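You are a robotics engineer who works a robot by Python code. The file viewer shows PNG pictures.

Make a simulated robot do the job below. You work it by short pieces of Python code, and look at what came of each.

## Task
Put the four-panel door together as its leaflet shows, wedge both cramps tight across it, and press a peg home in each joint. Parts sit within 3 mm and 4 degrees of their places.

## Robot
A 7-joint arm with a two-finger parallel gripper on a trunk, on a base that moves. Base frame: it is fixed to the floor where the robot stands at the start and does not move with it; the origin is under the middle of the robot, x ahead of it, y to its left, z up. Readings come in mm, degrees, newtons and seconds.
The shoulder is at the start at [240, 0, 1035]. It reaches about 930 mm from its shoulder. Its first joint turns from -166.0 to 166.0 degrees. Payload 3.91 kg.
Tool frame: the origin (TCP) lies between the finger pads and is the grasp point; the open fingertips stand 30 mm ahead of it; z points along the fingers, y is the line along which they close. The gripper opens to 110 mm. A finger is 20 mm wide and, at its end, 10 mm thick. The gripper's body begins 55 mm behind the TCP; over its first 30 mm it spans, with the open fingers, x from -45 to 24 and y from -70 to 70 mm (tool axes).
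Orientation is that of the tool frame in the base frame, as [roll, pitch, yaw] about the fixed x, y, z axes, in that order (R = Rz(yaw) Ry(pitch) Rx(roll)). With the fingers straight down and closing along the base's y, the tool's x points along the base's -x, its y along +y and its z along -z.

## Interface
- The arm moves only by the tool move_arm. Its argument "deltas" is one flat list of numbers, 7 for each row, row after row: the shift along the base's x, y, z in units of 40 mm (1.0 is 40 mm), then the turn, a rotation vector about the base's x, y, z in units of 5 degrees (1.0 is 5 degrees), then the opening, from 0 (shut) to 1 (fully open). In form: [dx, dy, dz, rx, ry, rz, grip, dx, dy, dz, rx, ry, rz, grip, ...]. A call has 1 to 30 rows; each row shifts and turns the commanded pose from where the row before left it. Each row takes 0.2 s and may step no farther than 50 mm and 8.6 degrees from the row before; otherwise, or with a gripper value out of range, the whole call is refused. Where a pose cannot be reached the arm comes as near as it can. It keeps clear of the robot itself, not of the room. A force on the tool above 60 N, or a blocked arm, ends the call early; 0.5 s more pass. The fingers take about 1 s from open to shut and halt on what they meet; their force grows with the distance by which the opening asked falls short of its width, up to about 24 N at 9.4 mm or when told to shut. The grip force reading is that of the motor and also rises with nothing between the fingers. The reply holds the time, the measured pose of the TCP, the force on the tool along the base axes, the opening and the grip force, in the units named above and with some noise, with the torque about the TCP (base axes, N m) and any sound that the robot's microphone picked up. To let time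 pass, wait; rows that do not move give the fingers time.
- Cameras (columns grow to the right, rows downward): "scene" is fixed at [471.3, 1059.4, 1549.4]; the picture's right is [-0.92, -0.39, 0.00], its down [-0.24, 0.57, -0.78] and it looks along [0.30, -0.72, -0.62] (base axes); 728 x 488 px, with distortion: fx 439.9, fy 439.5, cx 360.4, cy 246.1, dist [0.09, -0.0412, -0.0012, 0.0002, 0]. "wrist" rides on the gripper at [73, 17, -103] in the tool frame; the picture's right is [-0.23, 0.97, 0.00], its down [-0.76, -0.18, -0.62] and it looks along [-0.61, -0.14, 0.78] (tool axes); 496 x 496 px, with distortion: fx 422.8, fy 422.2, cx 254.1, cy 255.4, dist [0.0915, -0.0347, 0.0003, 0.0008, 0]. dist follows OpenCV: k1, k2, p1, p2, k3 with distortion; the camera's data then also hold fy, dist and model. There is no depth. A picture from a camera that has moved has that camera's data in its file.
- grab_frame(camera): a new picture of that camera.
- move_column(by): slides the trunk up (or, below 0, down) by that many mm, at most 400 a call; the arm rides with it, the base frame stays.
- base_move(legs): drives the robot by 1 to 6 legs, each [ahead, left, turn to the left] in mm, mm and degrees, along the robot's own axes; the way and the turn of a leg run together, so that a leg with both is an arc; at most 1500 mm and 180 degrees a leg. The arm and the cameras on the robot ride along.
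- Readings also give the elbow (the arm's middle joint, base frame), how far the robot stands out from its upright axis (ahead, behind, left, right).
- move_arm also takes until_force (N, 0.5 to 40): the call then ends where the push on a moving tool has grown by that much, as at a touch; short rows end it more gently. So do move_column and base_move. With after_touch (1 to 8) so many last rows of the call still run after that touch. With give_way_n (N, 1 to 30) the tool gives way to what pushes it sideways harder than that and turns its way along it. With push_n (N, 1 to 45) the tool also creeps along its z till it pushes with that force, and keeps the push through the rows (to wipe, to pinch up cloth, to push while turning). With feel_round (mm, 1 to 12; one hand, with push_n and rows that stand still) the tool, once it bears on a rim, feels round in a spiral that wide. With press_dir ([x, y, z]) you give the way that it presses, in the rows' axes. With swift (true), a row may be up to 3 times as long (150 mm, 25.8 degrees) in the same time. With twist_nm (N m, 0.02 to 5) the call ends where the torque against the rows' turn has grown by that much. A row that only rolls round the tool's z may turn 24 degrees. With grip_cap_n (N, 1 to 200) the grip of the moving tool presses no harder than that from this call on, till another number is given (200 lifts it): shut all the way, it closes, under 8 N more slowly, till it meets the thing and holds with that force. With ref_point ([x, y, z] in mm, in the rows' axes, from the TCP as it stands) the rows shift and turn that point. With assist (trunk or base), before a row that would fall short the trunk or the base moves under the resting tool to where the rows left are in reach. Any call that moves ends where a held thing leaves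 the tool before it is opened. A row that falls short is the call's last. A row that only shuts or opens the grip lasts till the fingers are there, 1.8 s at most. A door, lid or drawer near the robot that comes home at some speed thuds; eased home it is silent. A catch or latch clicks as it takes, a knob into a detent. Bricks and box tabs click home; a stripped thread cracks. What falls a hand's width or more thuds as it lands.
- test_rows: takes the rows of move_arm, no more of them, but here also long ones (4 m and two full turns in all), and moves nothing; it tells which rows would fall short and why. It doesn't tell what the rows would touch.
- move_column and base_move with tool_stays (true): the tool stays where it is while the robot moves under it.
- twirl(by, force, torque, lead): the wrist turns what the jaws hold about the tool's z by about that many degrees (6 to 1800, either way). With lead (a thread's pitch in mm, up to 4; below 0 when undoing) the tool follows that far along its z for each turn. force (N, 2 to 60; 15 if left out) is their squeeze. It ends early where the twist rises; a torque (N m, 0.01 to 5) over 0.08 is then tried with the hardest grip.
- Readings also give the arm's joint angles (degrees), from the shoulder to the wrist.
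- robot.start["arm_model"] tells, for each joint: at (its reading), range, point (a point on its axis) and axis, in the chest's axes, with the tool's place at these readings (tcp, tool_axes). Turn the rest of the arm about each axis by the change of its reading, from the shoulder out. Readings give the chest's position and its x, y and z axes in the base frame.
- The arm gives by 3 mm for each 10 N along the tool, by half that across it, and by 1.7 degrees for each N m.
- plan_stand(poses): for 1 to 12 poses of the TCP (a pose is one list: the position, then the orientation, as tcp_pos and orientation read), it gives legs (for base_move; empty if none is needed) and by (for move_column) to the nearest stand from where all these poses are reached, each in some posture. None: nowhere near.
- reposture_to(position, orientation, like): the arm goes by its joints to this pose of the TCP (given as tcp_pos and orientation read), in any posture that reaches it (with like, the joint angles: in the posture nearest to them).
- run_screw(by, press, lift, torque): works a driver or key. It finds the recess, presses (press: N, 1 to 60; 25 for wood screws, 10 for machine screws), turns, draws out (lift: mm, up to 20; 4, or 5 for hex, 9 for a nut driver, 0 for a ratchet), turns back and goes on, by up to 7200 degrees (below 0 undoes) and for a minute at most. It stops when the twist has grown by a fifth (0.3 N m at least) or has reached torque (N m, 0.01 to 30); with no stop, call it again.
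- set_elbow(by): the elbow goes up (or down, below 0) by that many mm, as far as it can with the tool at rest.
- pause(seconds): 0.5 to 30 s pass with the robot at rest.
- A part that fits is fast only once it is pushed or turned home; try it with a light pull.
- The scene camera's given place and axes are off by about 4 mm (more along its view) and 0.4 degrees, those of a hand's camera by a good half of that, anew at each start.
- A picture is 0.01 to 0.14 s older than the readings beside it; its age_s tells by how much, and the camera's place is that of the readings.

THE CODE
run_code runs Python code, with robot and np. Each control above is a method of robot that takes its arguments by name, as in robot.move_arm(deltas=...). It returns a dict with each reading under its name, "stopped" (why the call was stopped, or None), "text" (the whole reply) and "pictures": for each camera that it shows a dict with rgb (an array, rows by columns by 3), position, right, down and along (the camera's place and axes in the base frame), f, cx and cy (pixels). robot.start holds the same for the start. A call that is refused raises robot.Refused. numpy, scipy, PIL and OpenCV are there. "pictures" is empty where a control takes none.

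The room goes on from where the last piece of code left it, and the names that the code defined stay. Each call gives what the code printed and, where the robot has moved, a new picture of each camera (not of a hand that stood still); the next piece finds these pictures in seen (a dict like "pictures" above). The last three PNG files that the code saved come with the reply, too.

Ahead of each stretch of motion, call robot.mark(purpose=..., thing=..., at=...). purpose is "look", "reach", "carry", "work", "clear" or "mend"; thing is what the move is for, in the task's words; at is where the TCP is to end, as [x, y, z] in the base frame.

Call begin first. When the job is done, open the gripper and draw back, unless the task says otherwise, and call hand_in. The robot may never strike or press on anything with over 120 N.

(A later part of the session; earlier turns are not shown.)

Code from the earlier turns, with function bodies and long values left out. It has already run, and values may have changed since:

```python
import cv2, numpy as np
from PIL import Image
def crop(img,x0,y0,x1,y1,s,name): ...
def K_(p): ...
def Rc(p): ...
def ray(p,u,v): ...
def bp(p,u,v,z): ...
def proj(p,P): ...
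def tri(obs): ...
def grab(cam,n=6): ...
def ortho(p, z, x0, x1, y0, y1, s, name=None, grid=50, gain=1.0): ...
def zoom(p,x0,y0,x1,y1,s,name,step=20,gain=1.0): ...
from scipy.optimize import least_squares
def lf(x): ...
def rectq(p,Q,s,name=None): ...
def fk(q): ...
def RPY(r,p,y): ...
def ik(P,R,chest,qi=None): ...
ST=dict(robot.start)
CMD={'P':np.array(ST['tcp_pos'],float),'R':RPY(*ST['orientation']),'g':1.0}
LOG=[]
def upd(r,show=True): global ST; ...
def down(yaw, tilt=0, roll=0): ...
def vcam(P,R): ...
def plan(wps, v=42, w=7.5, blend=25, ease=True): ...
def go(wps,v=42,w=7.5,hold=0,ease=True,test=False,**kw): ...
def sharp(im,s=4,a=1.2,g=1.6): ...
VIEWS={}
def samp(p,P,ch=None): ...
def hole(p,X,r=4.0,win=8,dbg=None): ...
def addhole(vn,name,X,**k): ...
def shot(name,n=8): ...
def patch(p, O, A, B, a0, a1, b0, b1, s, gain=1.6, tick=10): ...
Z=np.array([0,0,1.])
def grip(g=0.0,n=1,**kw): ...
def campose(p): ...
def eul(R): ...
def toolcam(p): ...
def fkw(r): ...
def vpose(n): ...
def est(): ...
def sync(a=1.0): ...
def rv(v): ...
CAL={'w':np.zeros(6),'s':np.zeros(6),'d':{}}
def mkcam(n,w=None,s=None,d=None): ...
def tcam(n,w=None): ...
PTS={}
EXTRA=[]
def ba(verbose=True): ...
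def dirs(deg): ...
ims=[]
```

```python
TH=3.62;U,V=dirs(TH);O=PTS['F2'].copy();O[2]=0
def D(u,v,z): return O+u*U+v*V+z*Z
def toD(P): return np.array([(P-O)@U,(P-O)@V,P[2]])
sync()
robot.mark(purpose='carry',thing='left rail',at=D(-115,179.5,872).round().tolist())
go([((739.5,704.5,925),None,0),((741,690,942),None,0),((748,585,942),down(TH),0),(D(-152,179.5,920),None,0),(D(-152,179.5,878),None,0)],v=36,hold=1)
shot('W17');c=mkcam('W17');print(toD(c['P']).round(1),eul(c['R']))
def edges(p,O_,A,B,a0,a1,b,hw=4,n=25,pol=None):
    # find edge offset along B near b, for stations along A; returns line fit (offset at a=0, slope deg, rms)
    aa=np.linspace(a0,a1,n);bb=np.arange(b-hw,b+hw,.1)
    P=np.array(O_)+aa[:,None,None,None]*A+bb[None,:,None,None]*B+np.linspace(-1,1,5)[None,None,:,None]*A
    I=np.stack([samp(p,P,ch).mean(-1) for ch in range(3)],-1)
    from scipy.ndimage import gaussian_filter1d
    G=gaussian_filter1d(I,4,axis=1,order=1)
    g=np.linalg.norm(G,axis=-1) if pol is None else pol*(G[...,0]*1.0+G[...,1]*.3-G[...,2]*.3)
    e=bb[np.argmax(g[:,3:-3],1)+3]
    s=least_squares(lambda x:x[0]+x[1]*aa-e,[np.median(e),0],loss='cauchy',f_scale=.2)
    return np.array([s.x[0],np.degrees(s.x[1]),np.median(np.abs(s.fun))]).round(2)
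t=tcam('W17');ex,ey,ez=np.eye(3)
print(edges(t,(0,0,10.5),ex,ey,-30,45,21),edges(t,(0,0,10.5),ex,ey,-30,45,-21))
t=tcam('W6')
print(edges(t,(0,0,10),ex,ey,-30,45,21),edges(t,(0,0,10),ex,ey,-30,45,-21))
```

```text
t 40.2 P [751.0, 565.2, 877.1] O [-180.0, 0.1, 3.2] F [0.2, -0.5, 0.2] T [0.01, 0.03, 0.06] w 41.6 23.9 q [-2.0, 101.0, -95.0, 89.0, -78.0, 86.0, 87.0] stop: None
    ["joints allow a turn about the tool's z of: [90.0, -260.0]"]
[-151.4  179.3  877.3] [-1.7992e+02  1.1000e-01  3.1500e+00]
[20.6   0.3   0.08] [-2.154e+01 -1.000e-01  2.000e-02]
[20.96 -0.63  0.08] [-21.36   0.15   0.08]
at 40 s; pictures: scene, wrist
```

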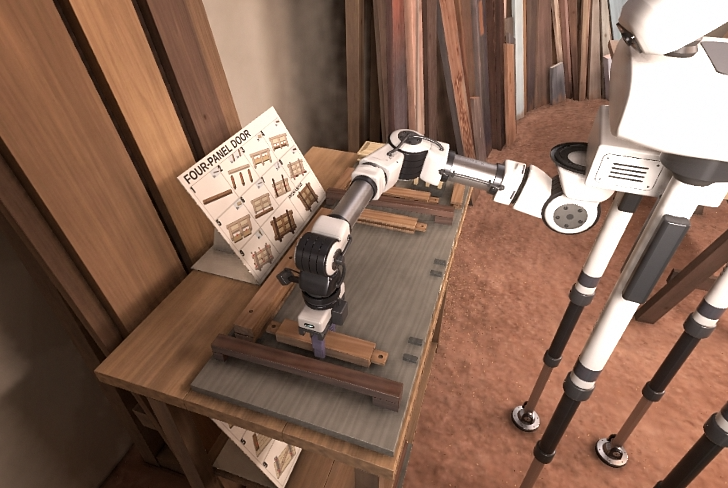

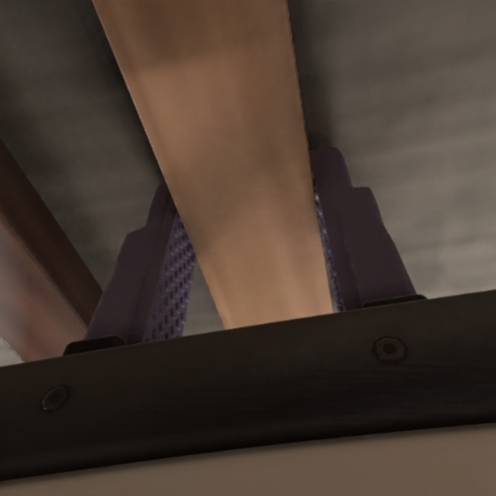

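```python
sync()
go([(D(-149,179.5,871.3),down(TH),0)],v=3,ease=False,hold=2)
P,R=est();print(toD(P).round(1),eul(R))
def sshot(n,k=12):
    VIEWS[n]=grab('scene',k);return mkcam(n)
S=sshot('S1')
for du in (114,-114):
    print(toD(hole(S,D(-149+du,179.5,853.6),win=5)[0]).round(2))
zoom(S,235,300,400,380,7,'a.png',gain=1.3);
```

```text
t 41.3 P [753.9, 566.1, 871.1] O [-180.0, 0.0, 3.7] F [0.1, -0.3, -1.2] T [0.01, 0.02, -0.02] w 41.6 23.9 q [-2.0, 101.0, -95.0, 89.0, -79.0, 85.0, 86.0] stop: None
    ['mean force: [0.03, 0.16, -1.63]', "joints allow a turn about the tool's z of: [90.0, -260.0]"]
[-148.4  179.7  871.2] [-1.7995e+02  6.0000e-02  3.6700e+00]
[-34.56 178.48 853.6 ]
[-262.84  178.79  853.6 ]
at 41 s; pictures: scene, wrist, a.png
```

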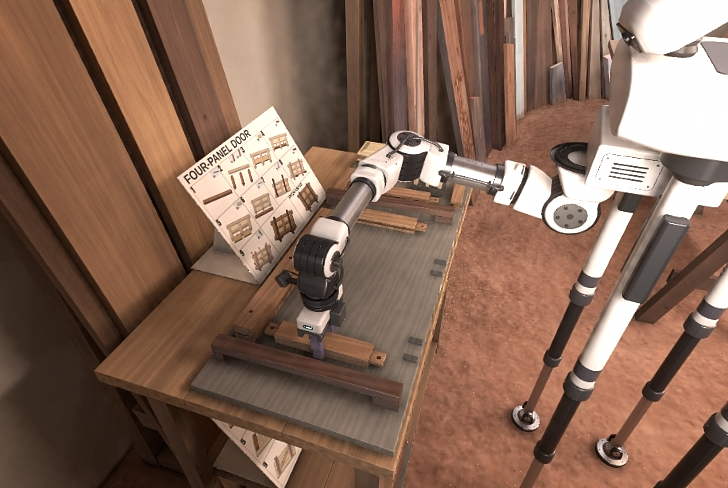

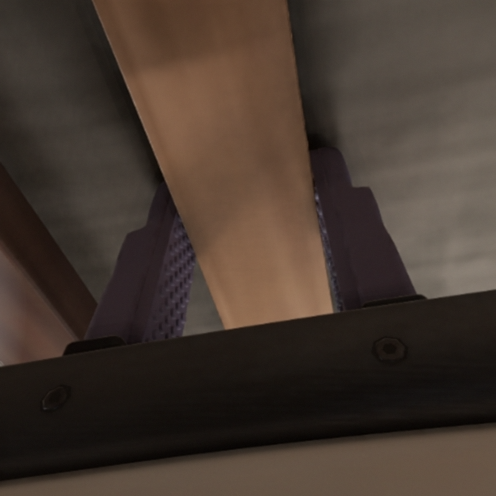

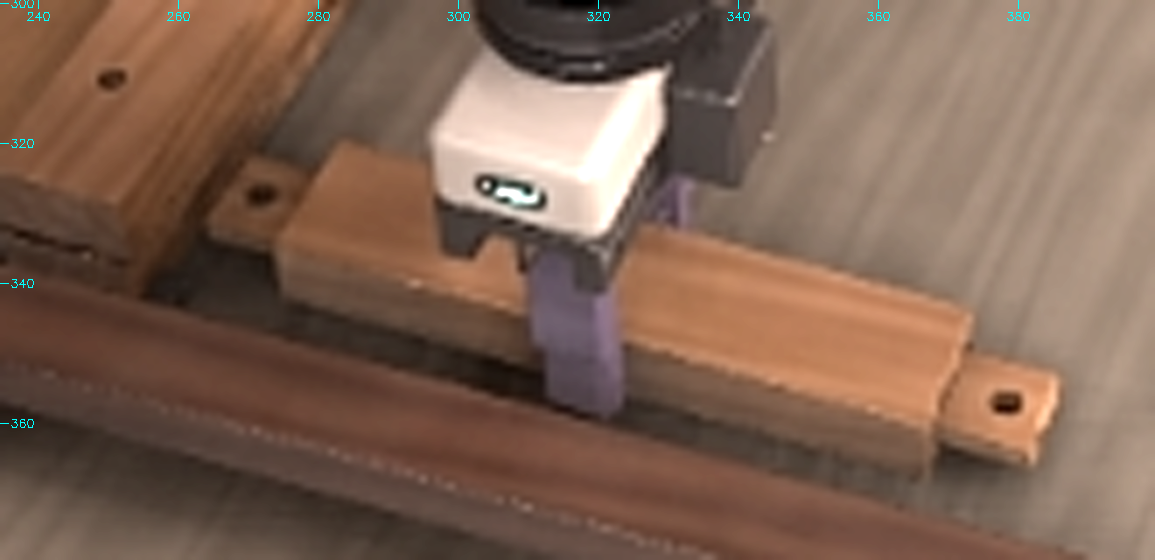

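```python
robot.mark(purpose='work',thing='left rail into the first stile',at=D(-114,180,871).round().tolist())
go([(D(-147,180,870.6),None,0),(D(-111,180,870.6),None,0)],v=3,ease=False,until_force=10)
P,R=est();print(toD(P).round(1),eul(R))
```

```text
t 44.2 P [789.6, 570.2, 870.4] O [-180.0, -0.1, 3.7] F [-2.8, -1.6, 3.2] T [-0.16, 0.21, -0.23] w 41.6 24.1 q [-4.0, 100.0, -96.0, 81.0, -79.0, 86.0, 80.0] stop: None
    ["joints allow a turn about the tool's z of: [90.0, -250.0]"]
[-112.9  181.2  870.7] [-1.7992e+02 -2.0000e-02  3.6700e+00]
at 44 s; pictures: scene, wrist
```

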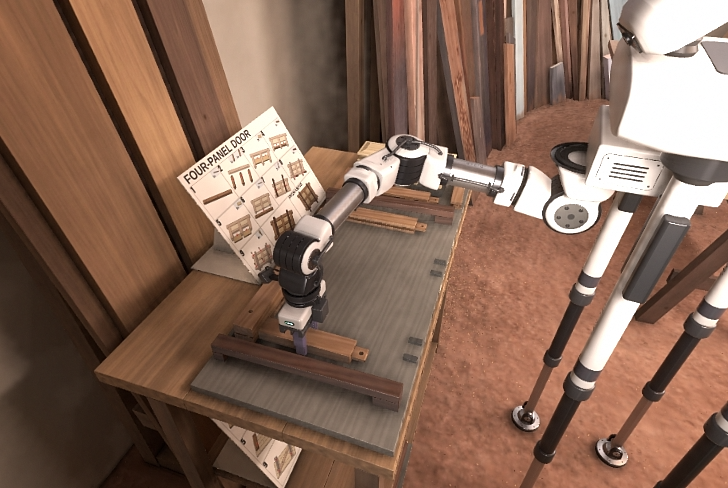

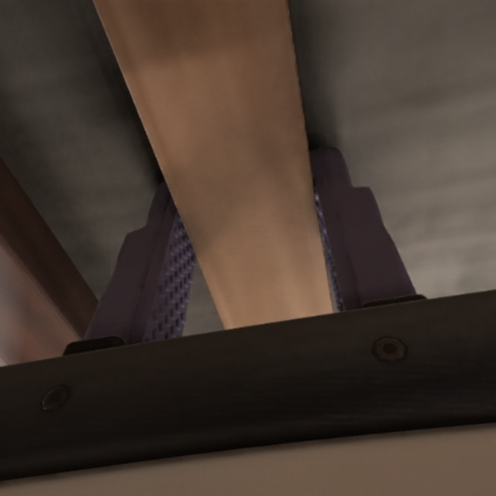

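```python
go([(D(-107,179.2,870.9),None,0)],v=1.5,ease=False,until_force=12)
P,R=est();print(toD(P).round(1),eul(R))
S=sshot('S2')
print(toD(hole(S,D(-227,179.5,853.6),win=5)[0]).round(2))
zoom(S,225,290,390,380,7,'a.png',gain=1.3);
```

```text
t 45.0 P [789.7, 570.1, 870.4] O [179.9, -0.1, 3.9] F [-11.9, -1.9, 1.6] T [-0.07, 0.02, -0.34] w 41.6 24.2 q [-4.0, 100.0, -96.0, 81.0, -79.0, 86.0, 80.0] stop: None
    ["joints allow a turn about the tool's z of: [90.0, -250.0]"]
[-112.8  181.   870.7] [-1.7995e+02 -1.0000e-02  3.8400e+00]
[-227.65  180.46  853.6 ]
at 45 s; pictures: scene, wrist, a.png
```

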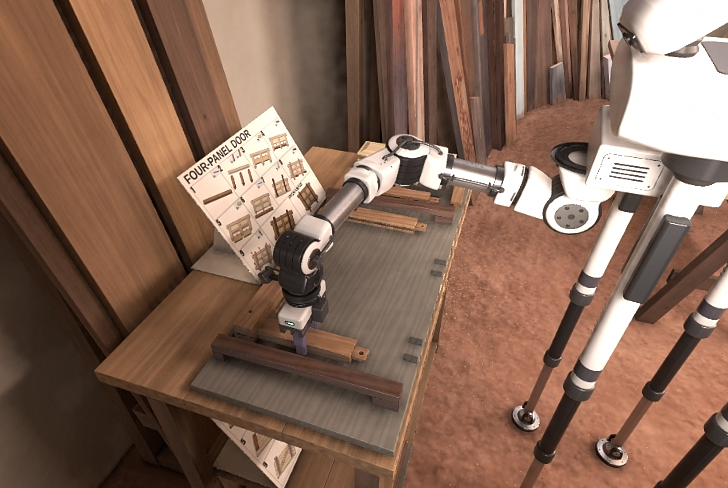

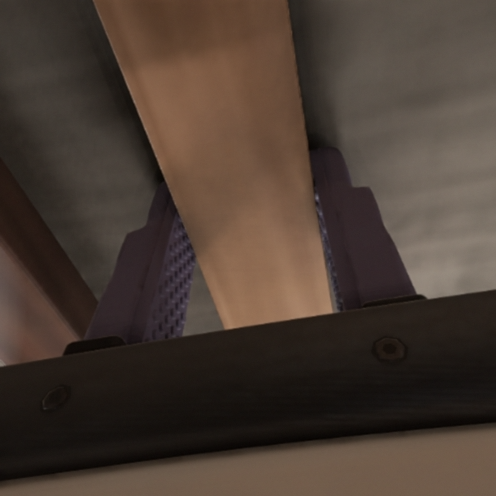

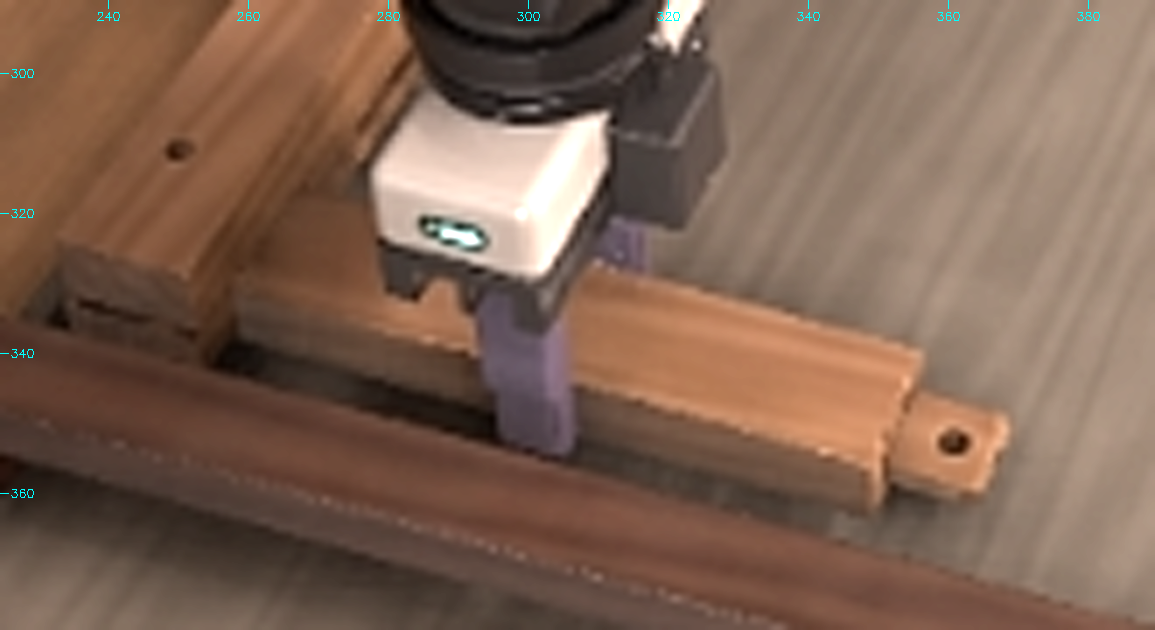

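```python
robot.mark(purpose='clear',thing='left rail',at=D(-114,179,930).round().tolist())
go([(D(-111.5,179.2,871),None,0)],v=5,ease=False)
grip(.5)
sync()
robot.mark(purpose='reach',thing='next rail',at=[798,117,872])
go([(D(-113,180,925),None,.5),((792,480,965),None,.5),((795,60,990),down(TH),.5)],v=46,hold=1)
shot('W18');c=mkcam('W18')
ortho(c,862,620,860,-80,180,4.5,'a.png',gain=1.5,grid=20)
S=sshot('S3');print(toD(hole(S,D(-227,179.5,853.6),win=5)[0]).round(2))
```

```text
t 45.6 P [789.8, 566.9, 872.0] O [-179.8, -0.1, 4.1] F [-3.1, 1.0, 0.2] T [0.01, -0.01, 0.04] w 41.6 24.1 q [-3.0, 100.0, -96.0, 82.0, -79.0, 86.0, 80.0] stop: None
    ["joints allow a turn about the tool's z of: [90.0, -250.0]"]
t 46.4 P [790.4, 566.6, 869.8] O [-179.8, -0.1, 4.1] F [0.3, -0.1, 0.2] T [0.01, -0.03, -0.01] w 54.7 0.1 q [-3.0, 100.0, -96.0, 82.0, -79.0, 86.0, 80.0] stop: None
    ['mean force: [-1.0, 0.68, 0.06]', "joints allow a turn about the tool's z of: [90.0, -250.0]"]
t 50.0 P [793.1, 60.2, 989.0] O [179.9, -0.2, 3.7] F [0.6, 0.6, 0.8] T [-0.02, -0.02, -0.01] w 54.7 0.1 q [71.0, 105.0, -76.0, 111.0, -71.0, 98.0, 39.0] stop: None
    ["joints allow a turn about the tool's z of: [100.0, -210.0]"]
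[-227.96  178.33  853.6 ]
at 50 s; pictures: scene, wrist, a.png
```

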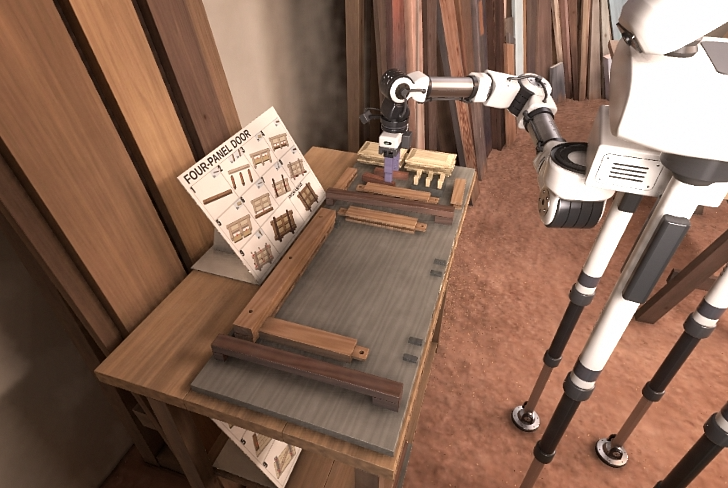

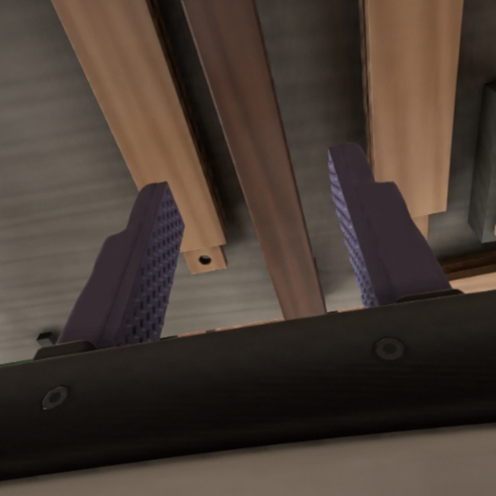

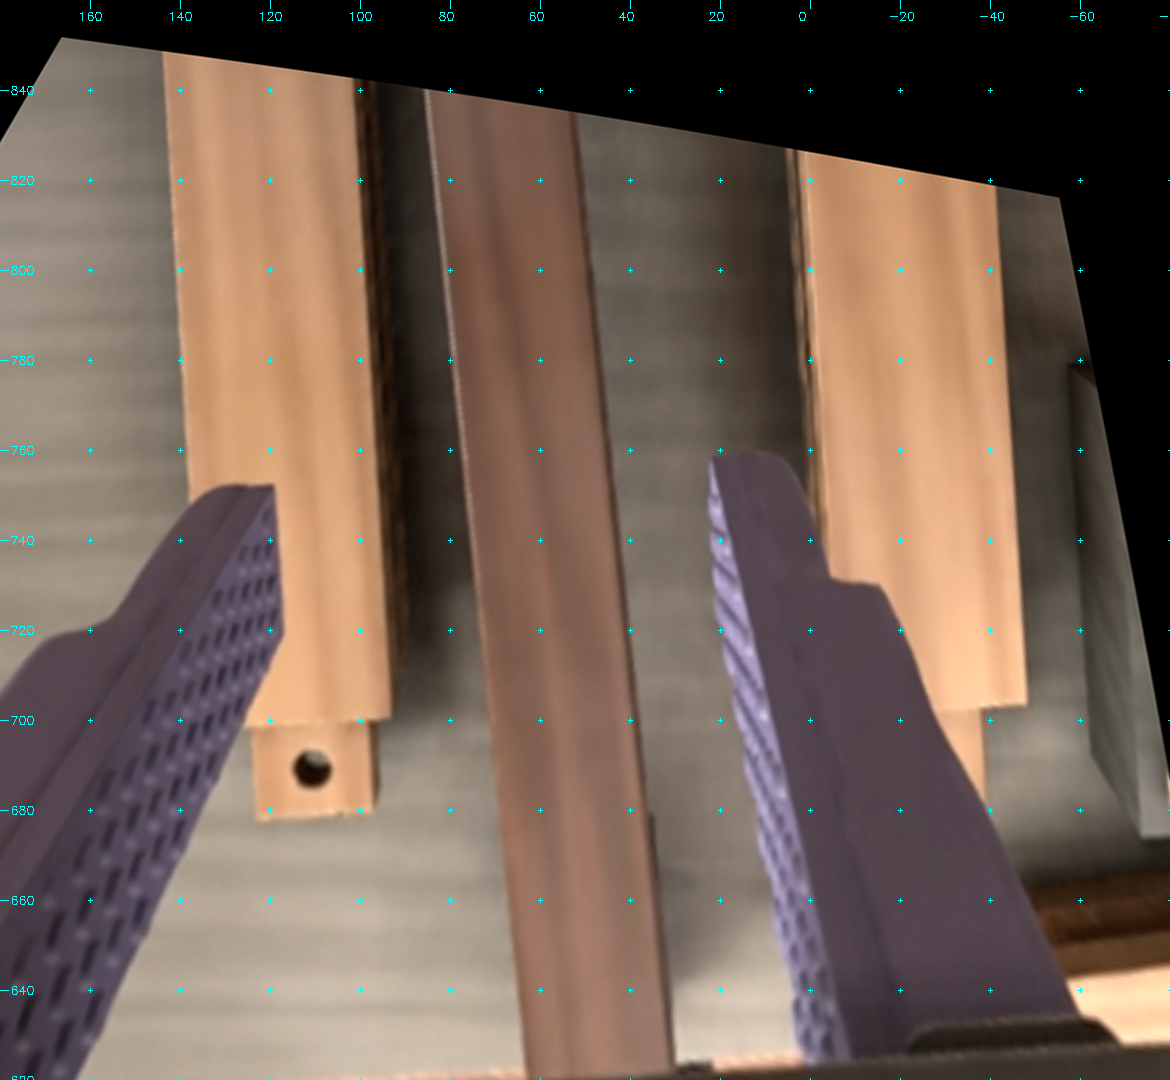

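```python
dbg=[];addhole('W18','AT1',(684,110.7,853.6))
A,B=dirs(3.5);CA=(PTS['AT1']+PTS['AT2'])/2;CA[2]=0
i1=patch(c,CA-21*B,A,Z,-110,60,830,870,7,gain=4)
CB=np.array([800,-22,0.]);A2,B2=dirs(3.7)
i2=patch(c,CB+21*B2,A2,Z,-110,60,830,870,7,gain=3)
Image.fromarray(np.vstack([i1,i2])).save('a.png')
ba(False);print(PTS['AT1'],PTS['AT2'],PTS['F2'])
c=mkcam('W18');zt=CAL['z']
for nm,C_,A_,B_ in(('A',CA,A,B),('B',CB,A2,B2)):
    print(nm,edges(c,C_+zt*Z,A_,B_,-35,25,21),edges(c,C_+zt*Z,A_,B_,-90,25,-21))
A3,B3=dirs(5.7);print(edges(c,np.array([798,63,884.]),A3,B3,-150,30,15),edges(c,np.array([798,63,884.]),A3,B3,-150,30,-15))
```

```text
W18 AT1 [682.61 115.13 853.6 ] 4.15
w [-0.55  0.37  0.14 -0.16 -0.16 -0.3 ] [0.5  0.53 0.65 0.11 0.11 0.08] s [-3.58  1.03 -1.63  0.08 -0.01 -0.11] z 862.92 0.85 cost 7.8
pitch 178.7200840999387 theta 3.5391473598471506
[683.69475687 112.01866499 854.79685676] [911.19787037 125.83124976 854.41214332] [912.52362873 396.20596801 862.91188423]
A [22.13 -0.06  0.04] [-1.961e+01 -1.000e-02  1.000e-02]
B [22.57 -0.1   0.05] [-20.47  -0.1    0.03]
[14.1   0.26  0.04] [-15.99   0.3    0.08]
at 50 s; pictures: a.png
```

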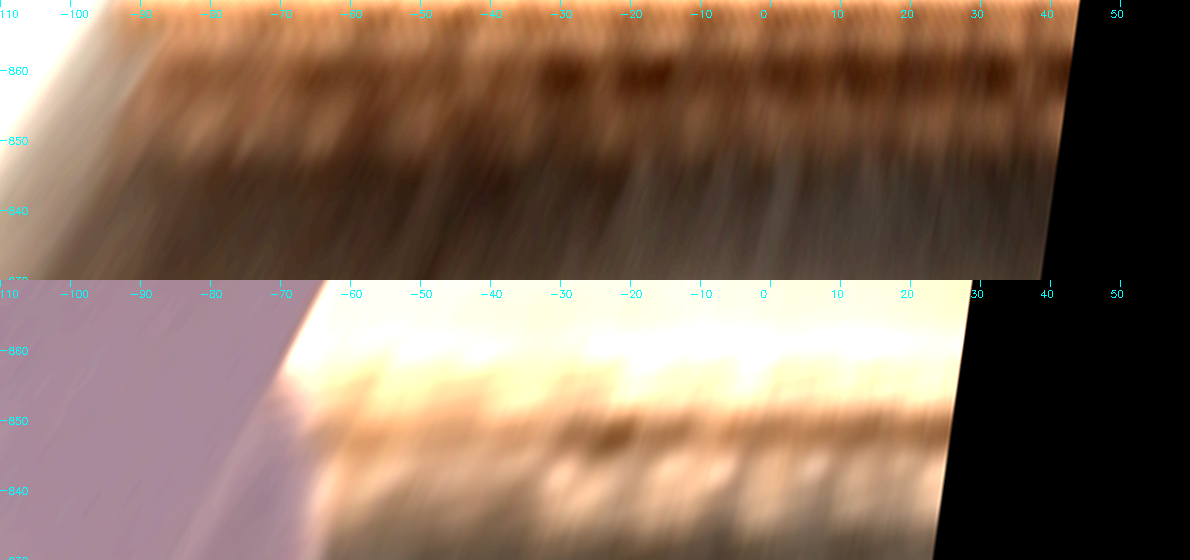

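```python
def creep(wps,v=5,w=2,hold=0,**kw):
    # slow rows that pass exactly through each waypoint
    save=dict(CMD);rows=[];marks=[]
    for wp in wps:
        r,P,R,g=plan([wp],v,w,ease=False);rows+=list(r);CMD.update(P=P,R=R,g=g)
    rows+=[np.r_[np.zeros(6),g]]*hold
    rows=np.array(rows);end=dict(CMD);CMD.update(save)
    for pr in np.array_split(rows,int(np.ceil(len(rows)/30))):
        r=upd(robot.move_arm(deltas=pr.ravel().tolist(),**kw))
        if r['stopped']:
            sync();CMD['g']=float(pr[-1,6]);return r
    CMD.update(end)
    if any(k in kw for k in('push_n','give_way_n')): sync()
    return r
def where():
    P,R=est();print('door',toD(P).round(1),eul(R),'cmd',toD(CMD['P']).round(1))
_upd=upd
def upd(r,show=True):
    r['text']='\n'.join(l for l in r['text'].split('\n') if not l.startswith('joints allow') and not l.startswith('stopped in'))
    return _upd(r,show)
sync()
robot.mark(purpose='reach',thing='middle rail',at=[798,126,872])
go([((797.5,121.7,935),down(3.5),.455),((797.5,121.7,918),None,None)],hold=1)
sync(.7);print(CMD['P'])
creep([((797.5,121.7,887),down(3.5),None),((797.3,126.5,886),None,None),((797.3,126.5,872),None,None)],until_force=8)
if not ST['stopped']: grip(0)
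```

```text
t 51.5 P [801.3, 122.4, 919.7] O [179.7, 0.2, 3.6] F [-0.1, -0.8, 0.1] T [-0.02, 0.03, 0.01] w 50.4 0.0 q [63.0, 102.0, -84.0, 115.0, -77.0, 91.0, 49.0] stop: None
[799.42264313 122.14910267 919.06634673]
t 54.2 P [797.9, 125.5, 873.6] O [-180.0, -0.3, 3.2] F [0.1, 0.5, 0.0] T [-0.02, 0.0, -0.03] w 50.4 0.1 q [63.0, 99.0, -89.0, 118.0, -82.0, 87.0, 51.0] stop: None
t 55.3 P [798.9, 124.6, 873.2] O [-180.0, -0.3, 3.2] F [-0.3, 0.3, 0.1] T [-0.05, 0.05, -0.02] w 41.8 23.6 q [63.0, 99.0, -89.0, 117.0, -82.0, 87.0, 51.0] stop: None
    ['mean force: [-0.09, -0.03, 0.13]']
at 55 s; pictures: scene, wrist
```

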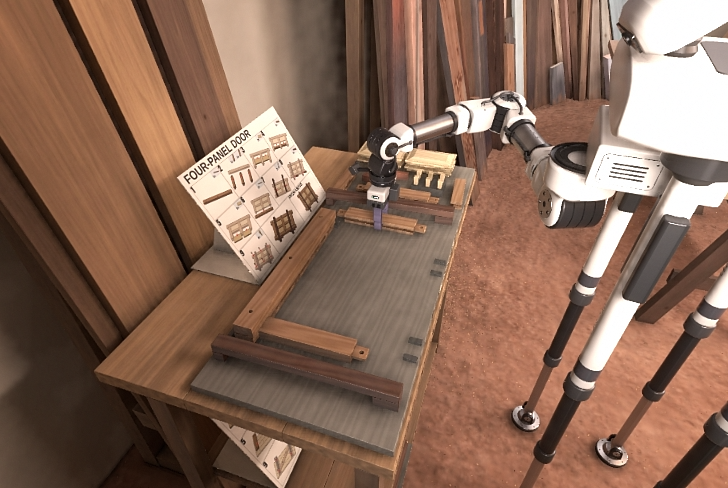

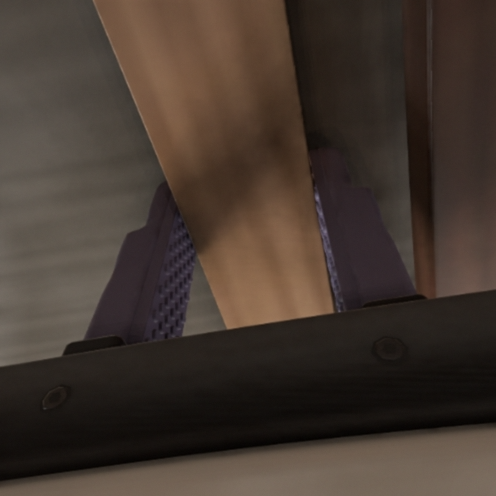

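```python
sync();where();zg=CMD['P'][2]
robot.mark(purpose='carry',thing='middle rail',at=D(-113,0,zg).round().tolist())
go([(D(-133,-263,zg+18),None,0),(D(-156,-235,zg+28),down(TH),0),(D(-153,-25,zg+24),None,0),(D(-151,0.2,zg+10),None,0),(D(-151,0.2,zg+3),None,0)],v=36,hold=1)
sync(.8);where()
go([(D(-148.5,0.2,zg-.2),down(TH),0)],v=3,ease=False,hold=2);where()
S=sshot('S4')
for du in (114,-114):
    print(toD(hole(S,D(-149+du,0,CAL['z']-8.4),win=5)[0]).round(2))
print(toD(PTS['F1']),toD(PTS['F2']),toD(PTS['F3']))
```

```text
door [-131.8 -262.6  872.6] [-179.94   -0.32    3.19] cmd [-131.8 -262.6  872.6]
t 57.1 P [768.1, 253.1, 899.3] O [180.0, 0.1, 3.6] F [0.3, -0.7, 0.6] T [0.01, -0.01, -0.01] w 0.0 0.1 q [48.0, 103.0, -86.0, 120.0, -77.0, 87.0, 69.0] stop: stopped in row 7: the held thing left the tool; the commanded pose is now the measured one
door [-154.3 -133.8  899.3] [-1.7996e+02  1.7000e-01  3.5800e+00] cmd [-154.3 -133.8  899.3]
t 67.2 P [765.0, 388.1, 872.2] O [179.7, 0.2, 3.6] F [-0.8, -0.5, -0.8] T [0.03, 0.02, 0.03] w 0.0 18.4 q [26.0, 102.0, -91.0, 112.0, -80.0, 85.0, 81.0] stop: None
    ['mean force: [-0.02, 0.33, 0.27]']
door [-148.9    1.7  872.1] [179.77   0.23   3.61] cmd [-1.485e+02  2.000e-01  8.724e+02]
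[-3.0090e+01 -1.2000e-01  8.5452e+02]
[-258.6     1.37  854.52]
[-7.09646603e-02  1.79042043e+02  8.62917696e+02] [-3.21176018e-01  3.20033930e-01  8.62911884e+02] [-5.75364320e-01 -1.78397769e+02  8.62902091e+02]
at 67 s; pictures: scene, wrist
```

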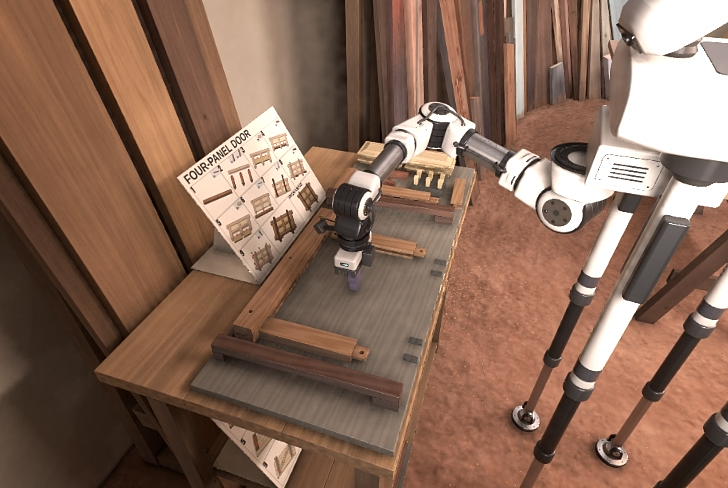

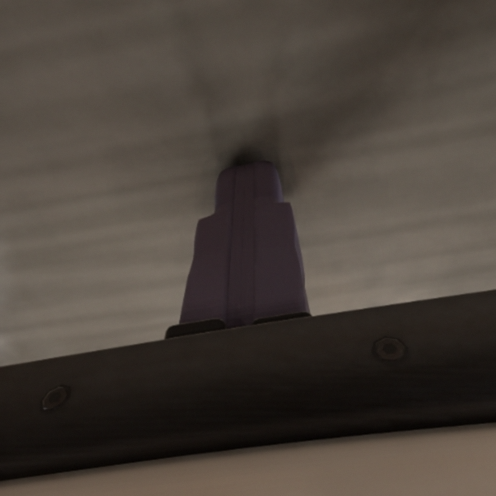

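```python
class Stop(Exception): pass
_go=go
def go(wps,ok=False,**kw):
    r=_go(wps,**kw)
    if r is not None and r['stopped'] and not ok and 'until_force' not in kw: raise Stop(r['stopped'])
    return r
print(LOG[-2]['text'])
ortho(S,862,600,980,100,420,3.2,'a.png',grid=20)
zoom(S,300,190,460,290,7,'b.png',gain=1.2);
```

```text
t: 62.4
tcp_pos: [766.9, 324.1, 884.4]
orientation: [179.7, 0.2, 3.6]
ft_force: [-0.3, -1.3, 0.0]
wrist_torque: [0.03, -0.03, -0.01]
grip_width: 0.0
grasp_force: 18.6
joint angles: [36.3, 102.9, -89.2, 116.5, -78.0, 85.5, 75.9]
elbow: [667.1, -23.8, 1110.8]
trunk travel left (down, up): [-548.0, 134.0]
robot x, y, heading: [128.8, 155.0, -0.3]
stands out: [743.0, 340.0, 340.0, 340.0]
chest position: [266.3, 159.9, 1032.5]
chest axes: [[1.0, -0.0036, 0.0], [0.0036, 1.0, 0.0], [0.0, 0.0, 1.0]]
at 67 s; pictures: a.png, b.png
```

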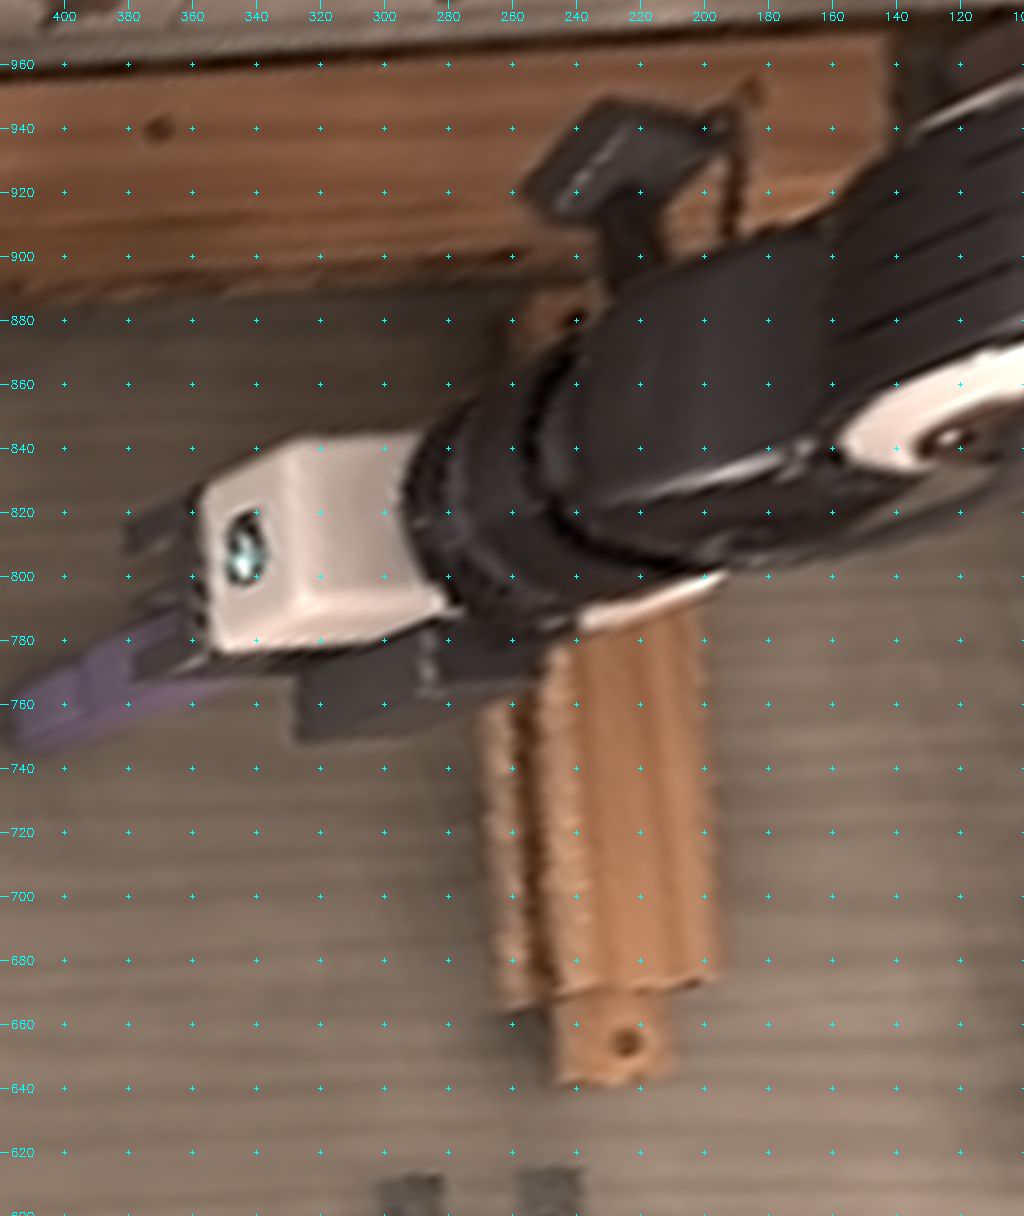

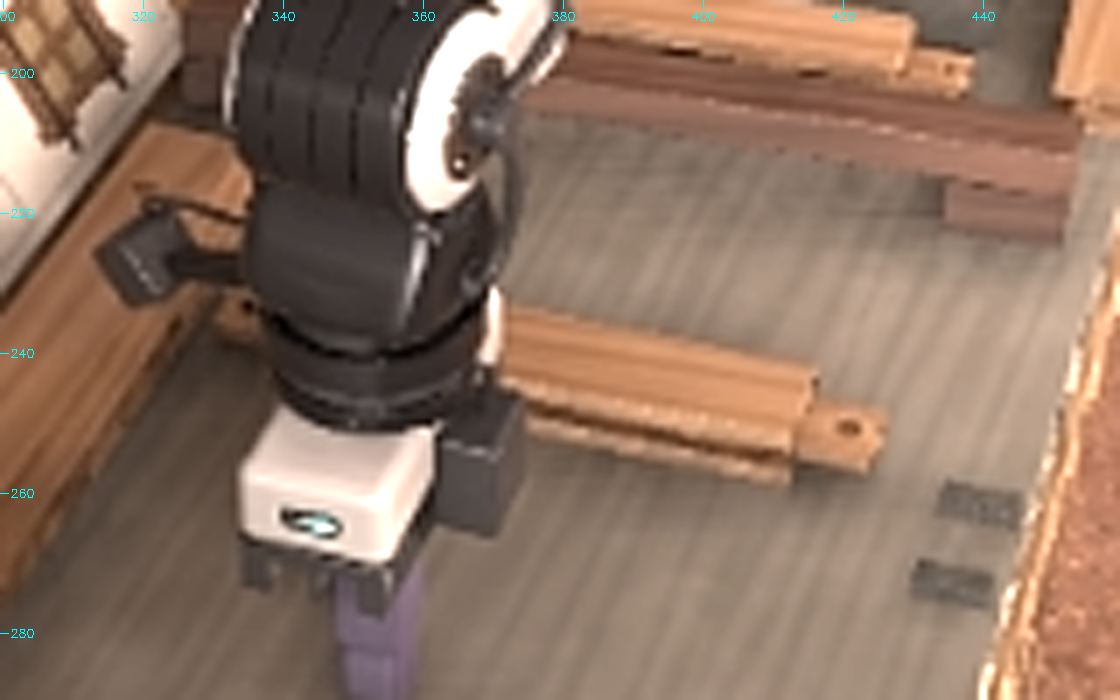

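```python
h1=hole(S,(656,216,854.5),win=5)[0];print(h1)
A,B=dirs(3.8);C=h1+114*A;print(C)
robot.mark(purpose='mend',thing='middle rail, dropped',at=[round(C[0]),round(C[1]),870])
sync()
go([((765,380,905),None,.3),((C[0],C[1]+10,935),down(3.8),.65),((C[0],C[1],925),None,.65)],hold=1)
sync(.8);shot('W19');c=mkcam('W19');C[2]=862
print(c['P'],edges(c,C,A,B,-40,35,21,hw=6),edges(c,C,A,B,-40,35,-21,hw=6))
```

```text
[655.96709368 214.52248848 854.5       ]
[769.71646106 222.07771313 854.5       ]
t 69.0 P [770.4, 220.3, 921.9] O [-180.0, -0.2, 3.7] F [-1.2, -0.5, -0.2] T [-0.01, -0.01, -0.02] w 71.8 0.0 q [53.0, 102.0, -82.0, 120.0, -76.0, 90.0, 64.0] stop: None
[770.28483279 220.53678327 922.31789506] [21.84  0.04  0.04] [-20.05  -0.     0.05]
at 69 s; pictures: scene, wrist
```

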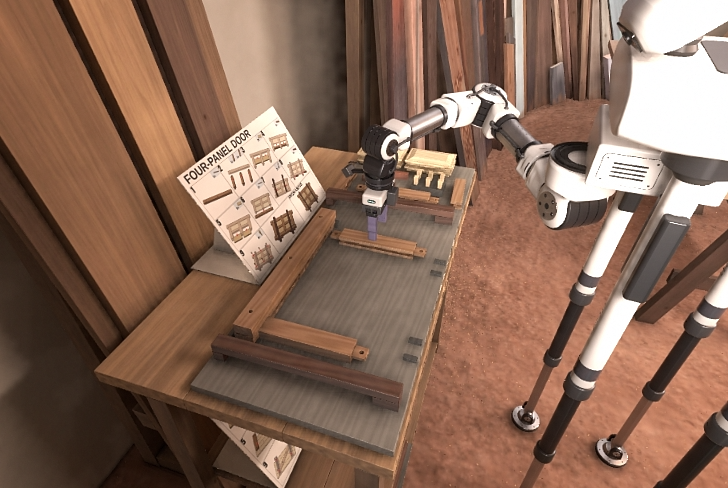

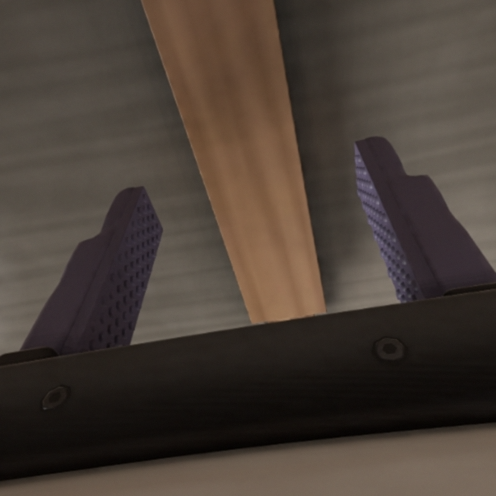

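```python
C=C+0.9*B
go([((C[0],C[1],877),down(3.8),.55)],v=30)
creep([((C[0],C[1],864),None,None)],v=3,until_force=3)
where();ZTOUCH=CMD['P'][2]
go([(CMD['P']+[0,0,2],None,.5)],ease=False)
grip(0,n=2);where()
```

```text
t 70.1 P [770.9, 221.8, 877.7] O [179.8, 0.2, 4.2] F [0.0, -0.5, 0.1] T [-0.02, -0.01, -0.01] w 60.3 0.0 q [52.0, 100.0, -88.0, 122.0, -80.0, 87.0, 65.0] stop: None
t 71.7 P [770.2, 224.2, 870.8] O [179.8, 0.1, 4.2] F [-0.1, 0.1, 0.2] T [0.0, -0.01, -0.02] w 60.3 0.0 q [52.0, 99.0, -89.0, 122.0, -82.0, 86.0, 65.0] stop: stopped in row 5: the force on the tool changed by as much as was asked; the commanded pose now lies on the row's line, as far along as the tool got
door [-154.  -162.3  870.4] [1.7993e+02 8.0000e-02 4.1700e+00] cmd [-154.  -162.3  870.4]
t 72.3 P [770.9, 222.8, 872.5] O [179.8, 0.1, 4.2] F [-0.7, 0.1, 0.5] T [-0.02, -0.02, 0.05] w 55.6 0.0 q [52.0, 99.0, -89.0, 122.0, -81.0, 86.0, 65.0] stop: None
t 73.5 P [770.9, 222.9, 872.5] O [179.8, 0.1, 4.2] F [-0.1, 0.3, -0.1] T [-0.01, -0.05, 0.04] w 41.5 24.0 q [52.0, 99.0, -89.0, 122.0, -81.0, 86.0, 65.0] stop: None
    ['mean force: [0.08, 0.16, 0.08]']
door [-153.7 -163.8  873.1] [1.7991e+02 1.0000e-01 4.1700e+00] cmd [-154.  -162.3  872.4]
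at 74 s; pictures: scene, wrist
```

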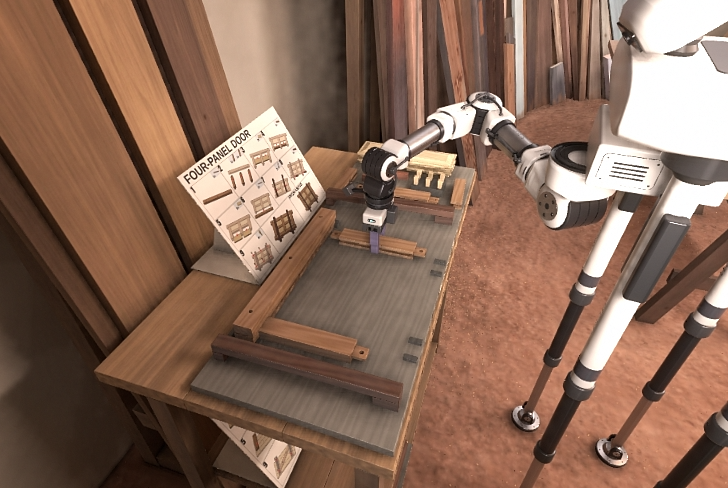

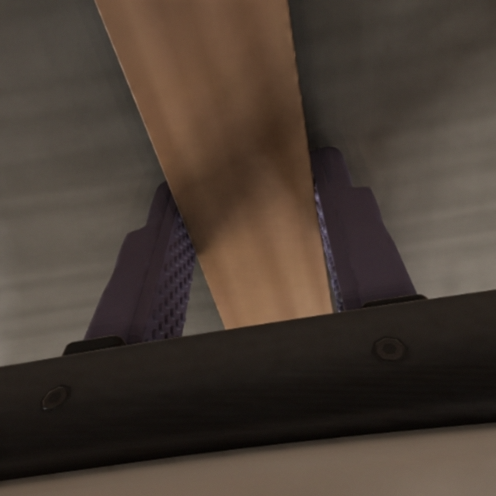

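```python
EXTRA.append(lambda w,s,z,X,d,tc:[(z-863.3)/.5]);ba(False)
sync(.6);zg=872.7
robot.mark(purpose='carry',thing='middle rail',at=D(-113,0,zg).round().tolist())
go([(D(-154,-160,zg+5),None,0),(D(-153,-10,zg+5),down(TH),0),(D(-151,0.8,zg+2),None,0)],v=28,hold=1)
sync(.8);where()
go([(D(-148.5,0.8,zg-.3),down(TH),0)],v=3,ease=False,hold=2);where()
S=sshot('S4')
for du in (114,-114):
    print(toD(hole(S,D(-149+du,0,CAL['z']-8.4),win=4)[0]).round(2))
print([toD(PTS[k]).round(2) for k in('F1','F2','F3')])
```

```text
w [-0.5   0.38  0.04 -0.16 -0.18 -0.3 ] [0.48 0.53 0.58 0.11 0.1  0.08] s [-3.56  0.95 -1.62  0.08 -0.01 -0.11] z 863.2 0.44 cost 7.9
pitch 178.68721586720946 theta 3.5404402621408457
t 75.5 P [762.5, 387.1, 873.3] O [179.9, 0.2, 3.7] F [-0.8, -0.3, -1.9] T [-0.04, -0.01, -0.02] w 41.5 24.4 q [26.0, 101.0, -91.0, 112.0, -80.0, 85.0, 81.0] stop: None
door [-1.514e+02  1.000e-01  8.738e+02] [179.94   0.2    3.7 ] cmd [-1.514e+02  2.000e-01  8.740e+02]
t 76.4 P [765.1, 386.5, 872.4] O [-180.0, -0.3, 3.1] F [-0.1, 0.3, -2.1] T [-0.03, 0.01, 0.03] w 41.5 23.6 q [26.0, 101.0, -91.0, 112.0, -80.0, 85.0, 82.0] stop: None
    ['mean force: [-0.01, -0.31, -0.86]']
door [-1.485e+02  4.000e-01  8.731e+02] [-179.91   -0.25    3.09] cmd [-1.485e+02  8.000e-01  8.724e+02]
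[-33.89  -2.   854.8 ]
[-261.99    2.63  854.8 ]
[array([-9.0000e-02,  1.7898e+02,  8.6320e+02]), array([-3.400e-01,  2.900e-01,  8.632e+02]), array([-5.9000e-01, -1.7839e+02,  8.6319e+02])]
at 76 s; pictures: scene, wrist
```

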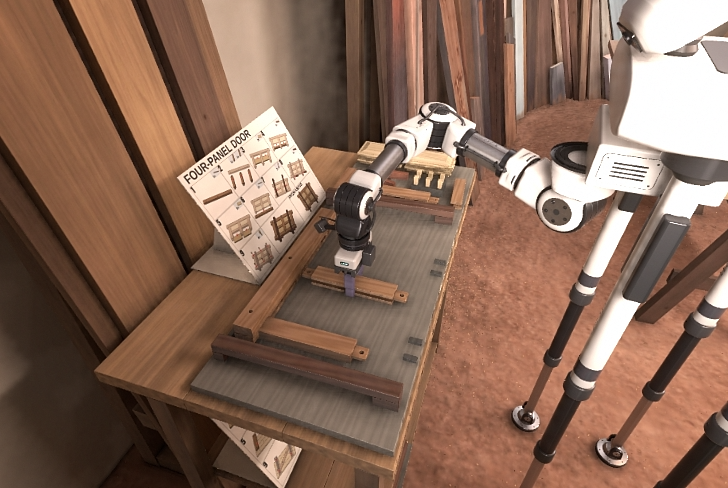

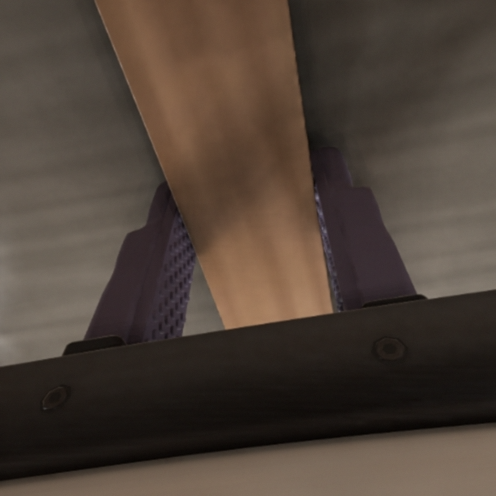

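```python
CMD['R']=est()[1]
go([(D(-146,0.8,zg-.8),RPY(180,0.05,3.75),0)],v=3,ease=False,hold=2);where()
S=sshot('S4')
for du in (114,-114):
    print(toD(hole(S,D(-146+du,0,CAL['z']-8.4),win=4)[0]).round(2))
```

```text
t 77.1 P [767.1, 388.8, 872.3] O [179.9, 0.2, 3.6] F [0.1, -0.4, 0.8] T [0.04, -0.07, -0.02] w 41.5 23.7 q [26.0, 101.0, -91.0, 111.0, -80.0, 85.0, 81.0] stop: None
    ['mean force: [-0.07, -0.64, 1.27]']
door [-147.     2.3  872.1] [179.97   0.18   3.62] cmd [-1.460e+02  8.000e-01  8.719e+02]
[-32.82   1.56 854.8 ]
[-260.47    1.7   854.8 ]
at 77 s; pictures: scene, wrist
```

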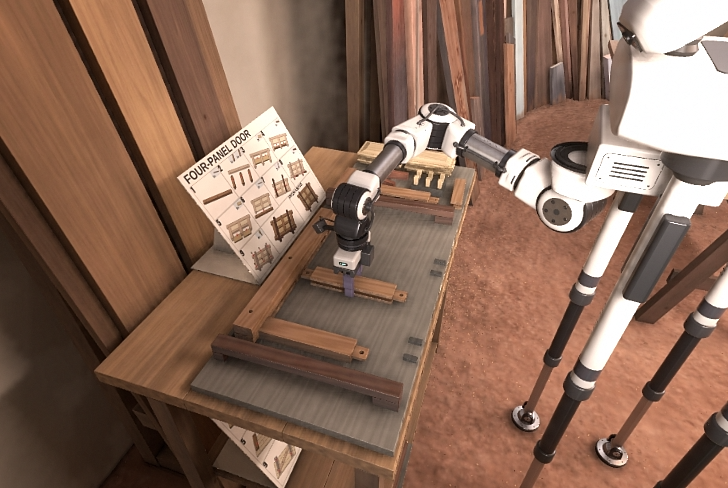

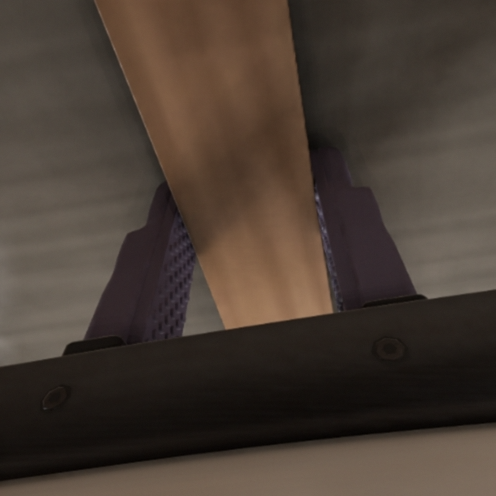

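```python
robot.mark(purpose='work',thing='middle rail into the first stile',at=D(-113,0,872).round().tolist())
creep([(D(-141,-0.2,871.9),None,0),(D(-108,-0.2,871.9),None,0)],v=3,until_force=10);where()
```

```text
t 80.4 P [800.2, 389.5, 871.8] O [179.9, 0.4, 3.9] F [-1.5, -0.1, -1.7] T [-0.02, 0.08, -0.15] w 41.5 24.5 q [24.0, 100.0, -92.0, 105.0, -80.0, 86.0, 76.0] stop: stopped in row 13: the force on the tool changed by as much as was asked; the commanded pose now lies on the row's line, as far along as the tool got
door [-113.8    1.4  871.8] [179.96   0.42   3.85] cmd [-113.8    1.4  871.8]
at 80 s; pictures: scene, wrist
```

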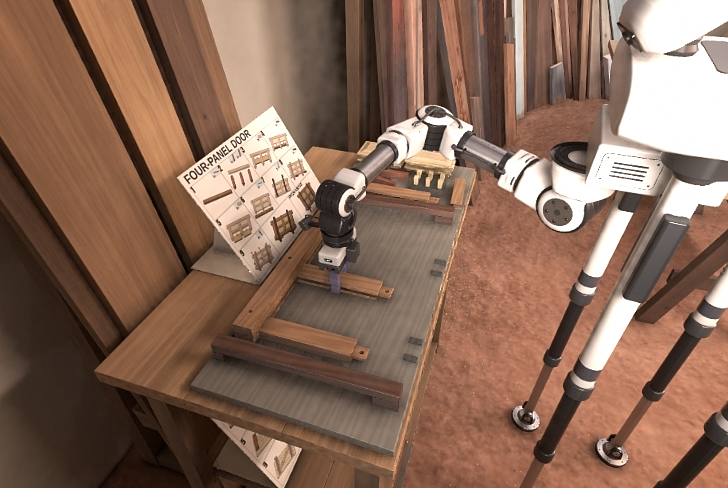

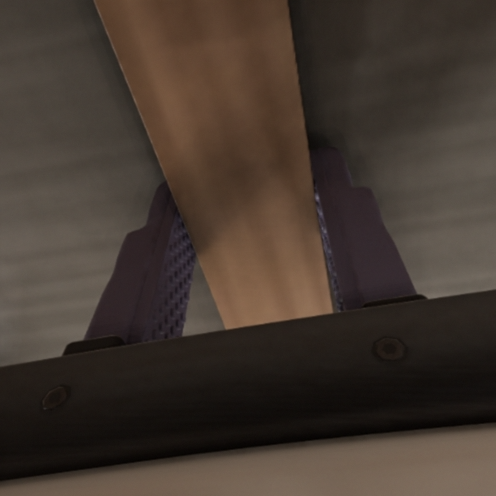

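```python
robot.mark(purpose='clear',thing='middle rail',at=D(-114,1,930).round().tolist())
grip(.5)
robot.mark(purpose='reach',thing='right rail',at=[801,-21,872])
go([(D(-114,1,925),None,.5),((800,300,960),None,.5),((812,-21,985),down(3.6),.5)],v=46,hold=1)
shot('W20');c=mkcam('W20')
ortho(c,863,620,880,-160,80,4.2,'a.png',gain=1.4,grid=20)
S=sshot('S5');print(toD(hole(S,D(-227,0,854.8),win=4)[0]).round(2),toD(hole(S,D(-227,179,854.8),win=4)[0]).round(2))
CB=np.array([800.6,-21,863.2]);A,B=dirs(3.6);print(edges(c,CB,A,B,-90,35,21),edges(c,CB,A,B,-90,35,-21))
```

```text
t 81.2 P [801.2, 390.9, 872.0] O [179.8, 0.3, 3.8] F [-0.2, -0.6, 0.4] T [0.0, -0.04, 0.03] w 55.6 0.0 q [24.0, 100.0, -92.0, 104.0, -80.0, 86.0, 76.0] stop: None
    ['mean force: [-0.65, -0.25, -0.64]']
t 84.2 P [814.6, -21.4, 983.2] O [179.8, -0.4, 3.9] F [-0.1, -0.8, -0.1] T [-0.01, -0.03, 0.01] w 55.6 0.0 q [75.0, 104.0, -78.0, 102.0, -74.0, 98.0, 26.0] stop: None
[-227.64    1.95  854.8 ] [-227.89  178.32  854.8 ]
[19.82 -0.08  0.05] [-21.92  -0.07   0.03]
at 84 s; pictures: scene, wrist, a.png
```

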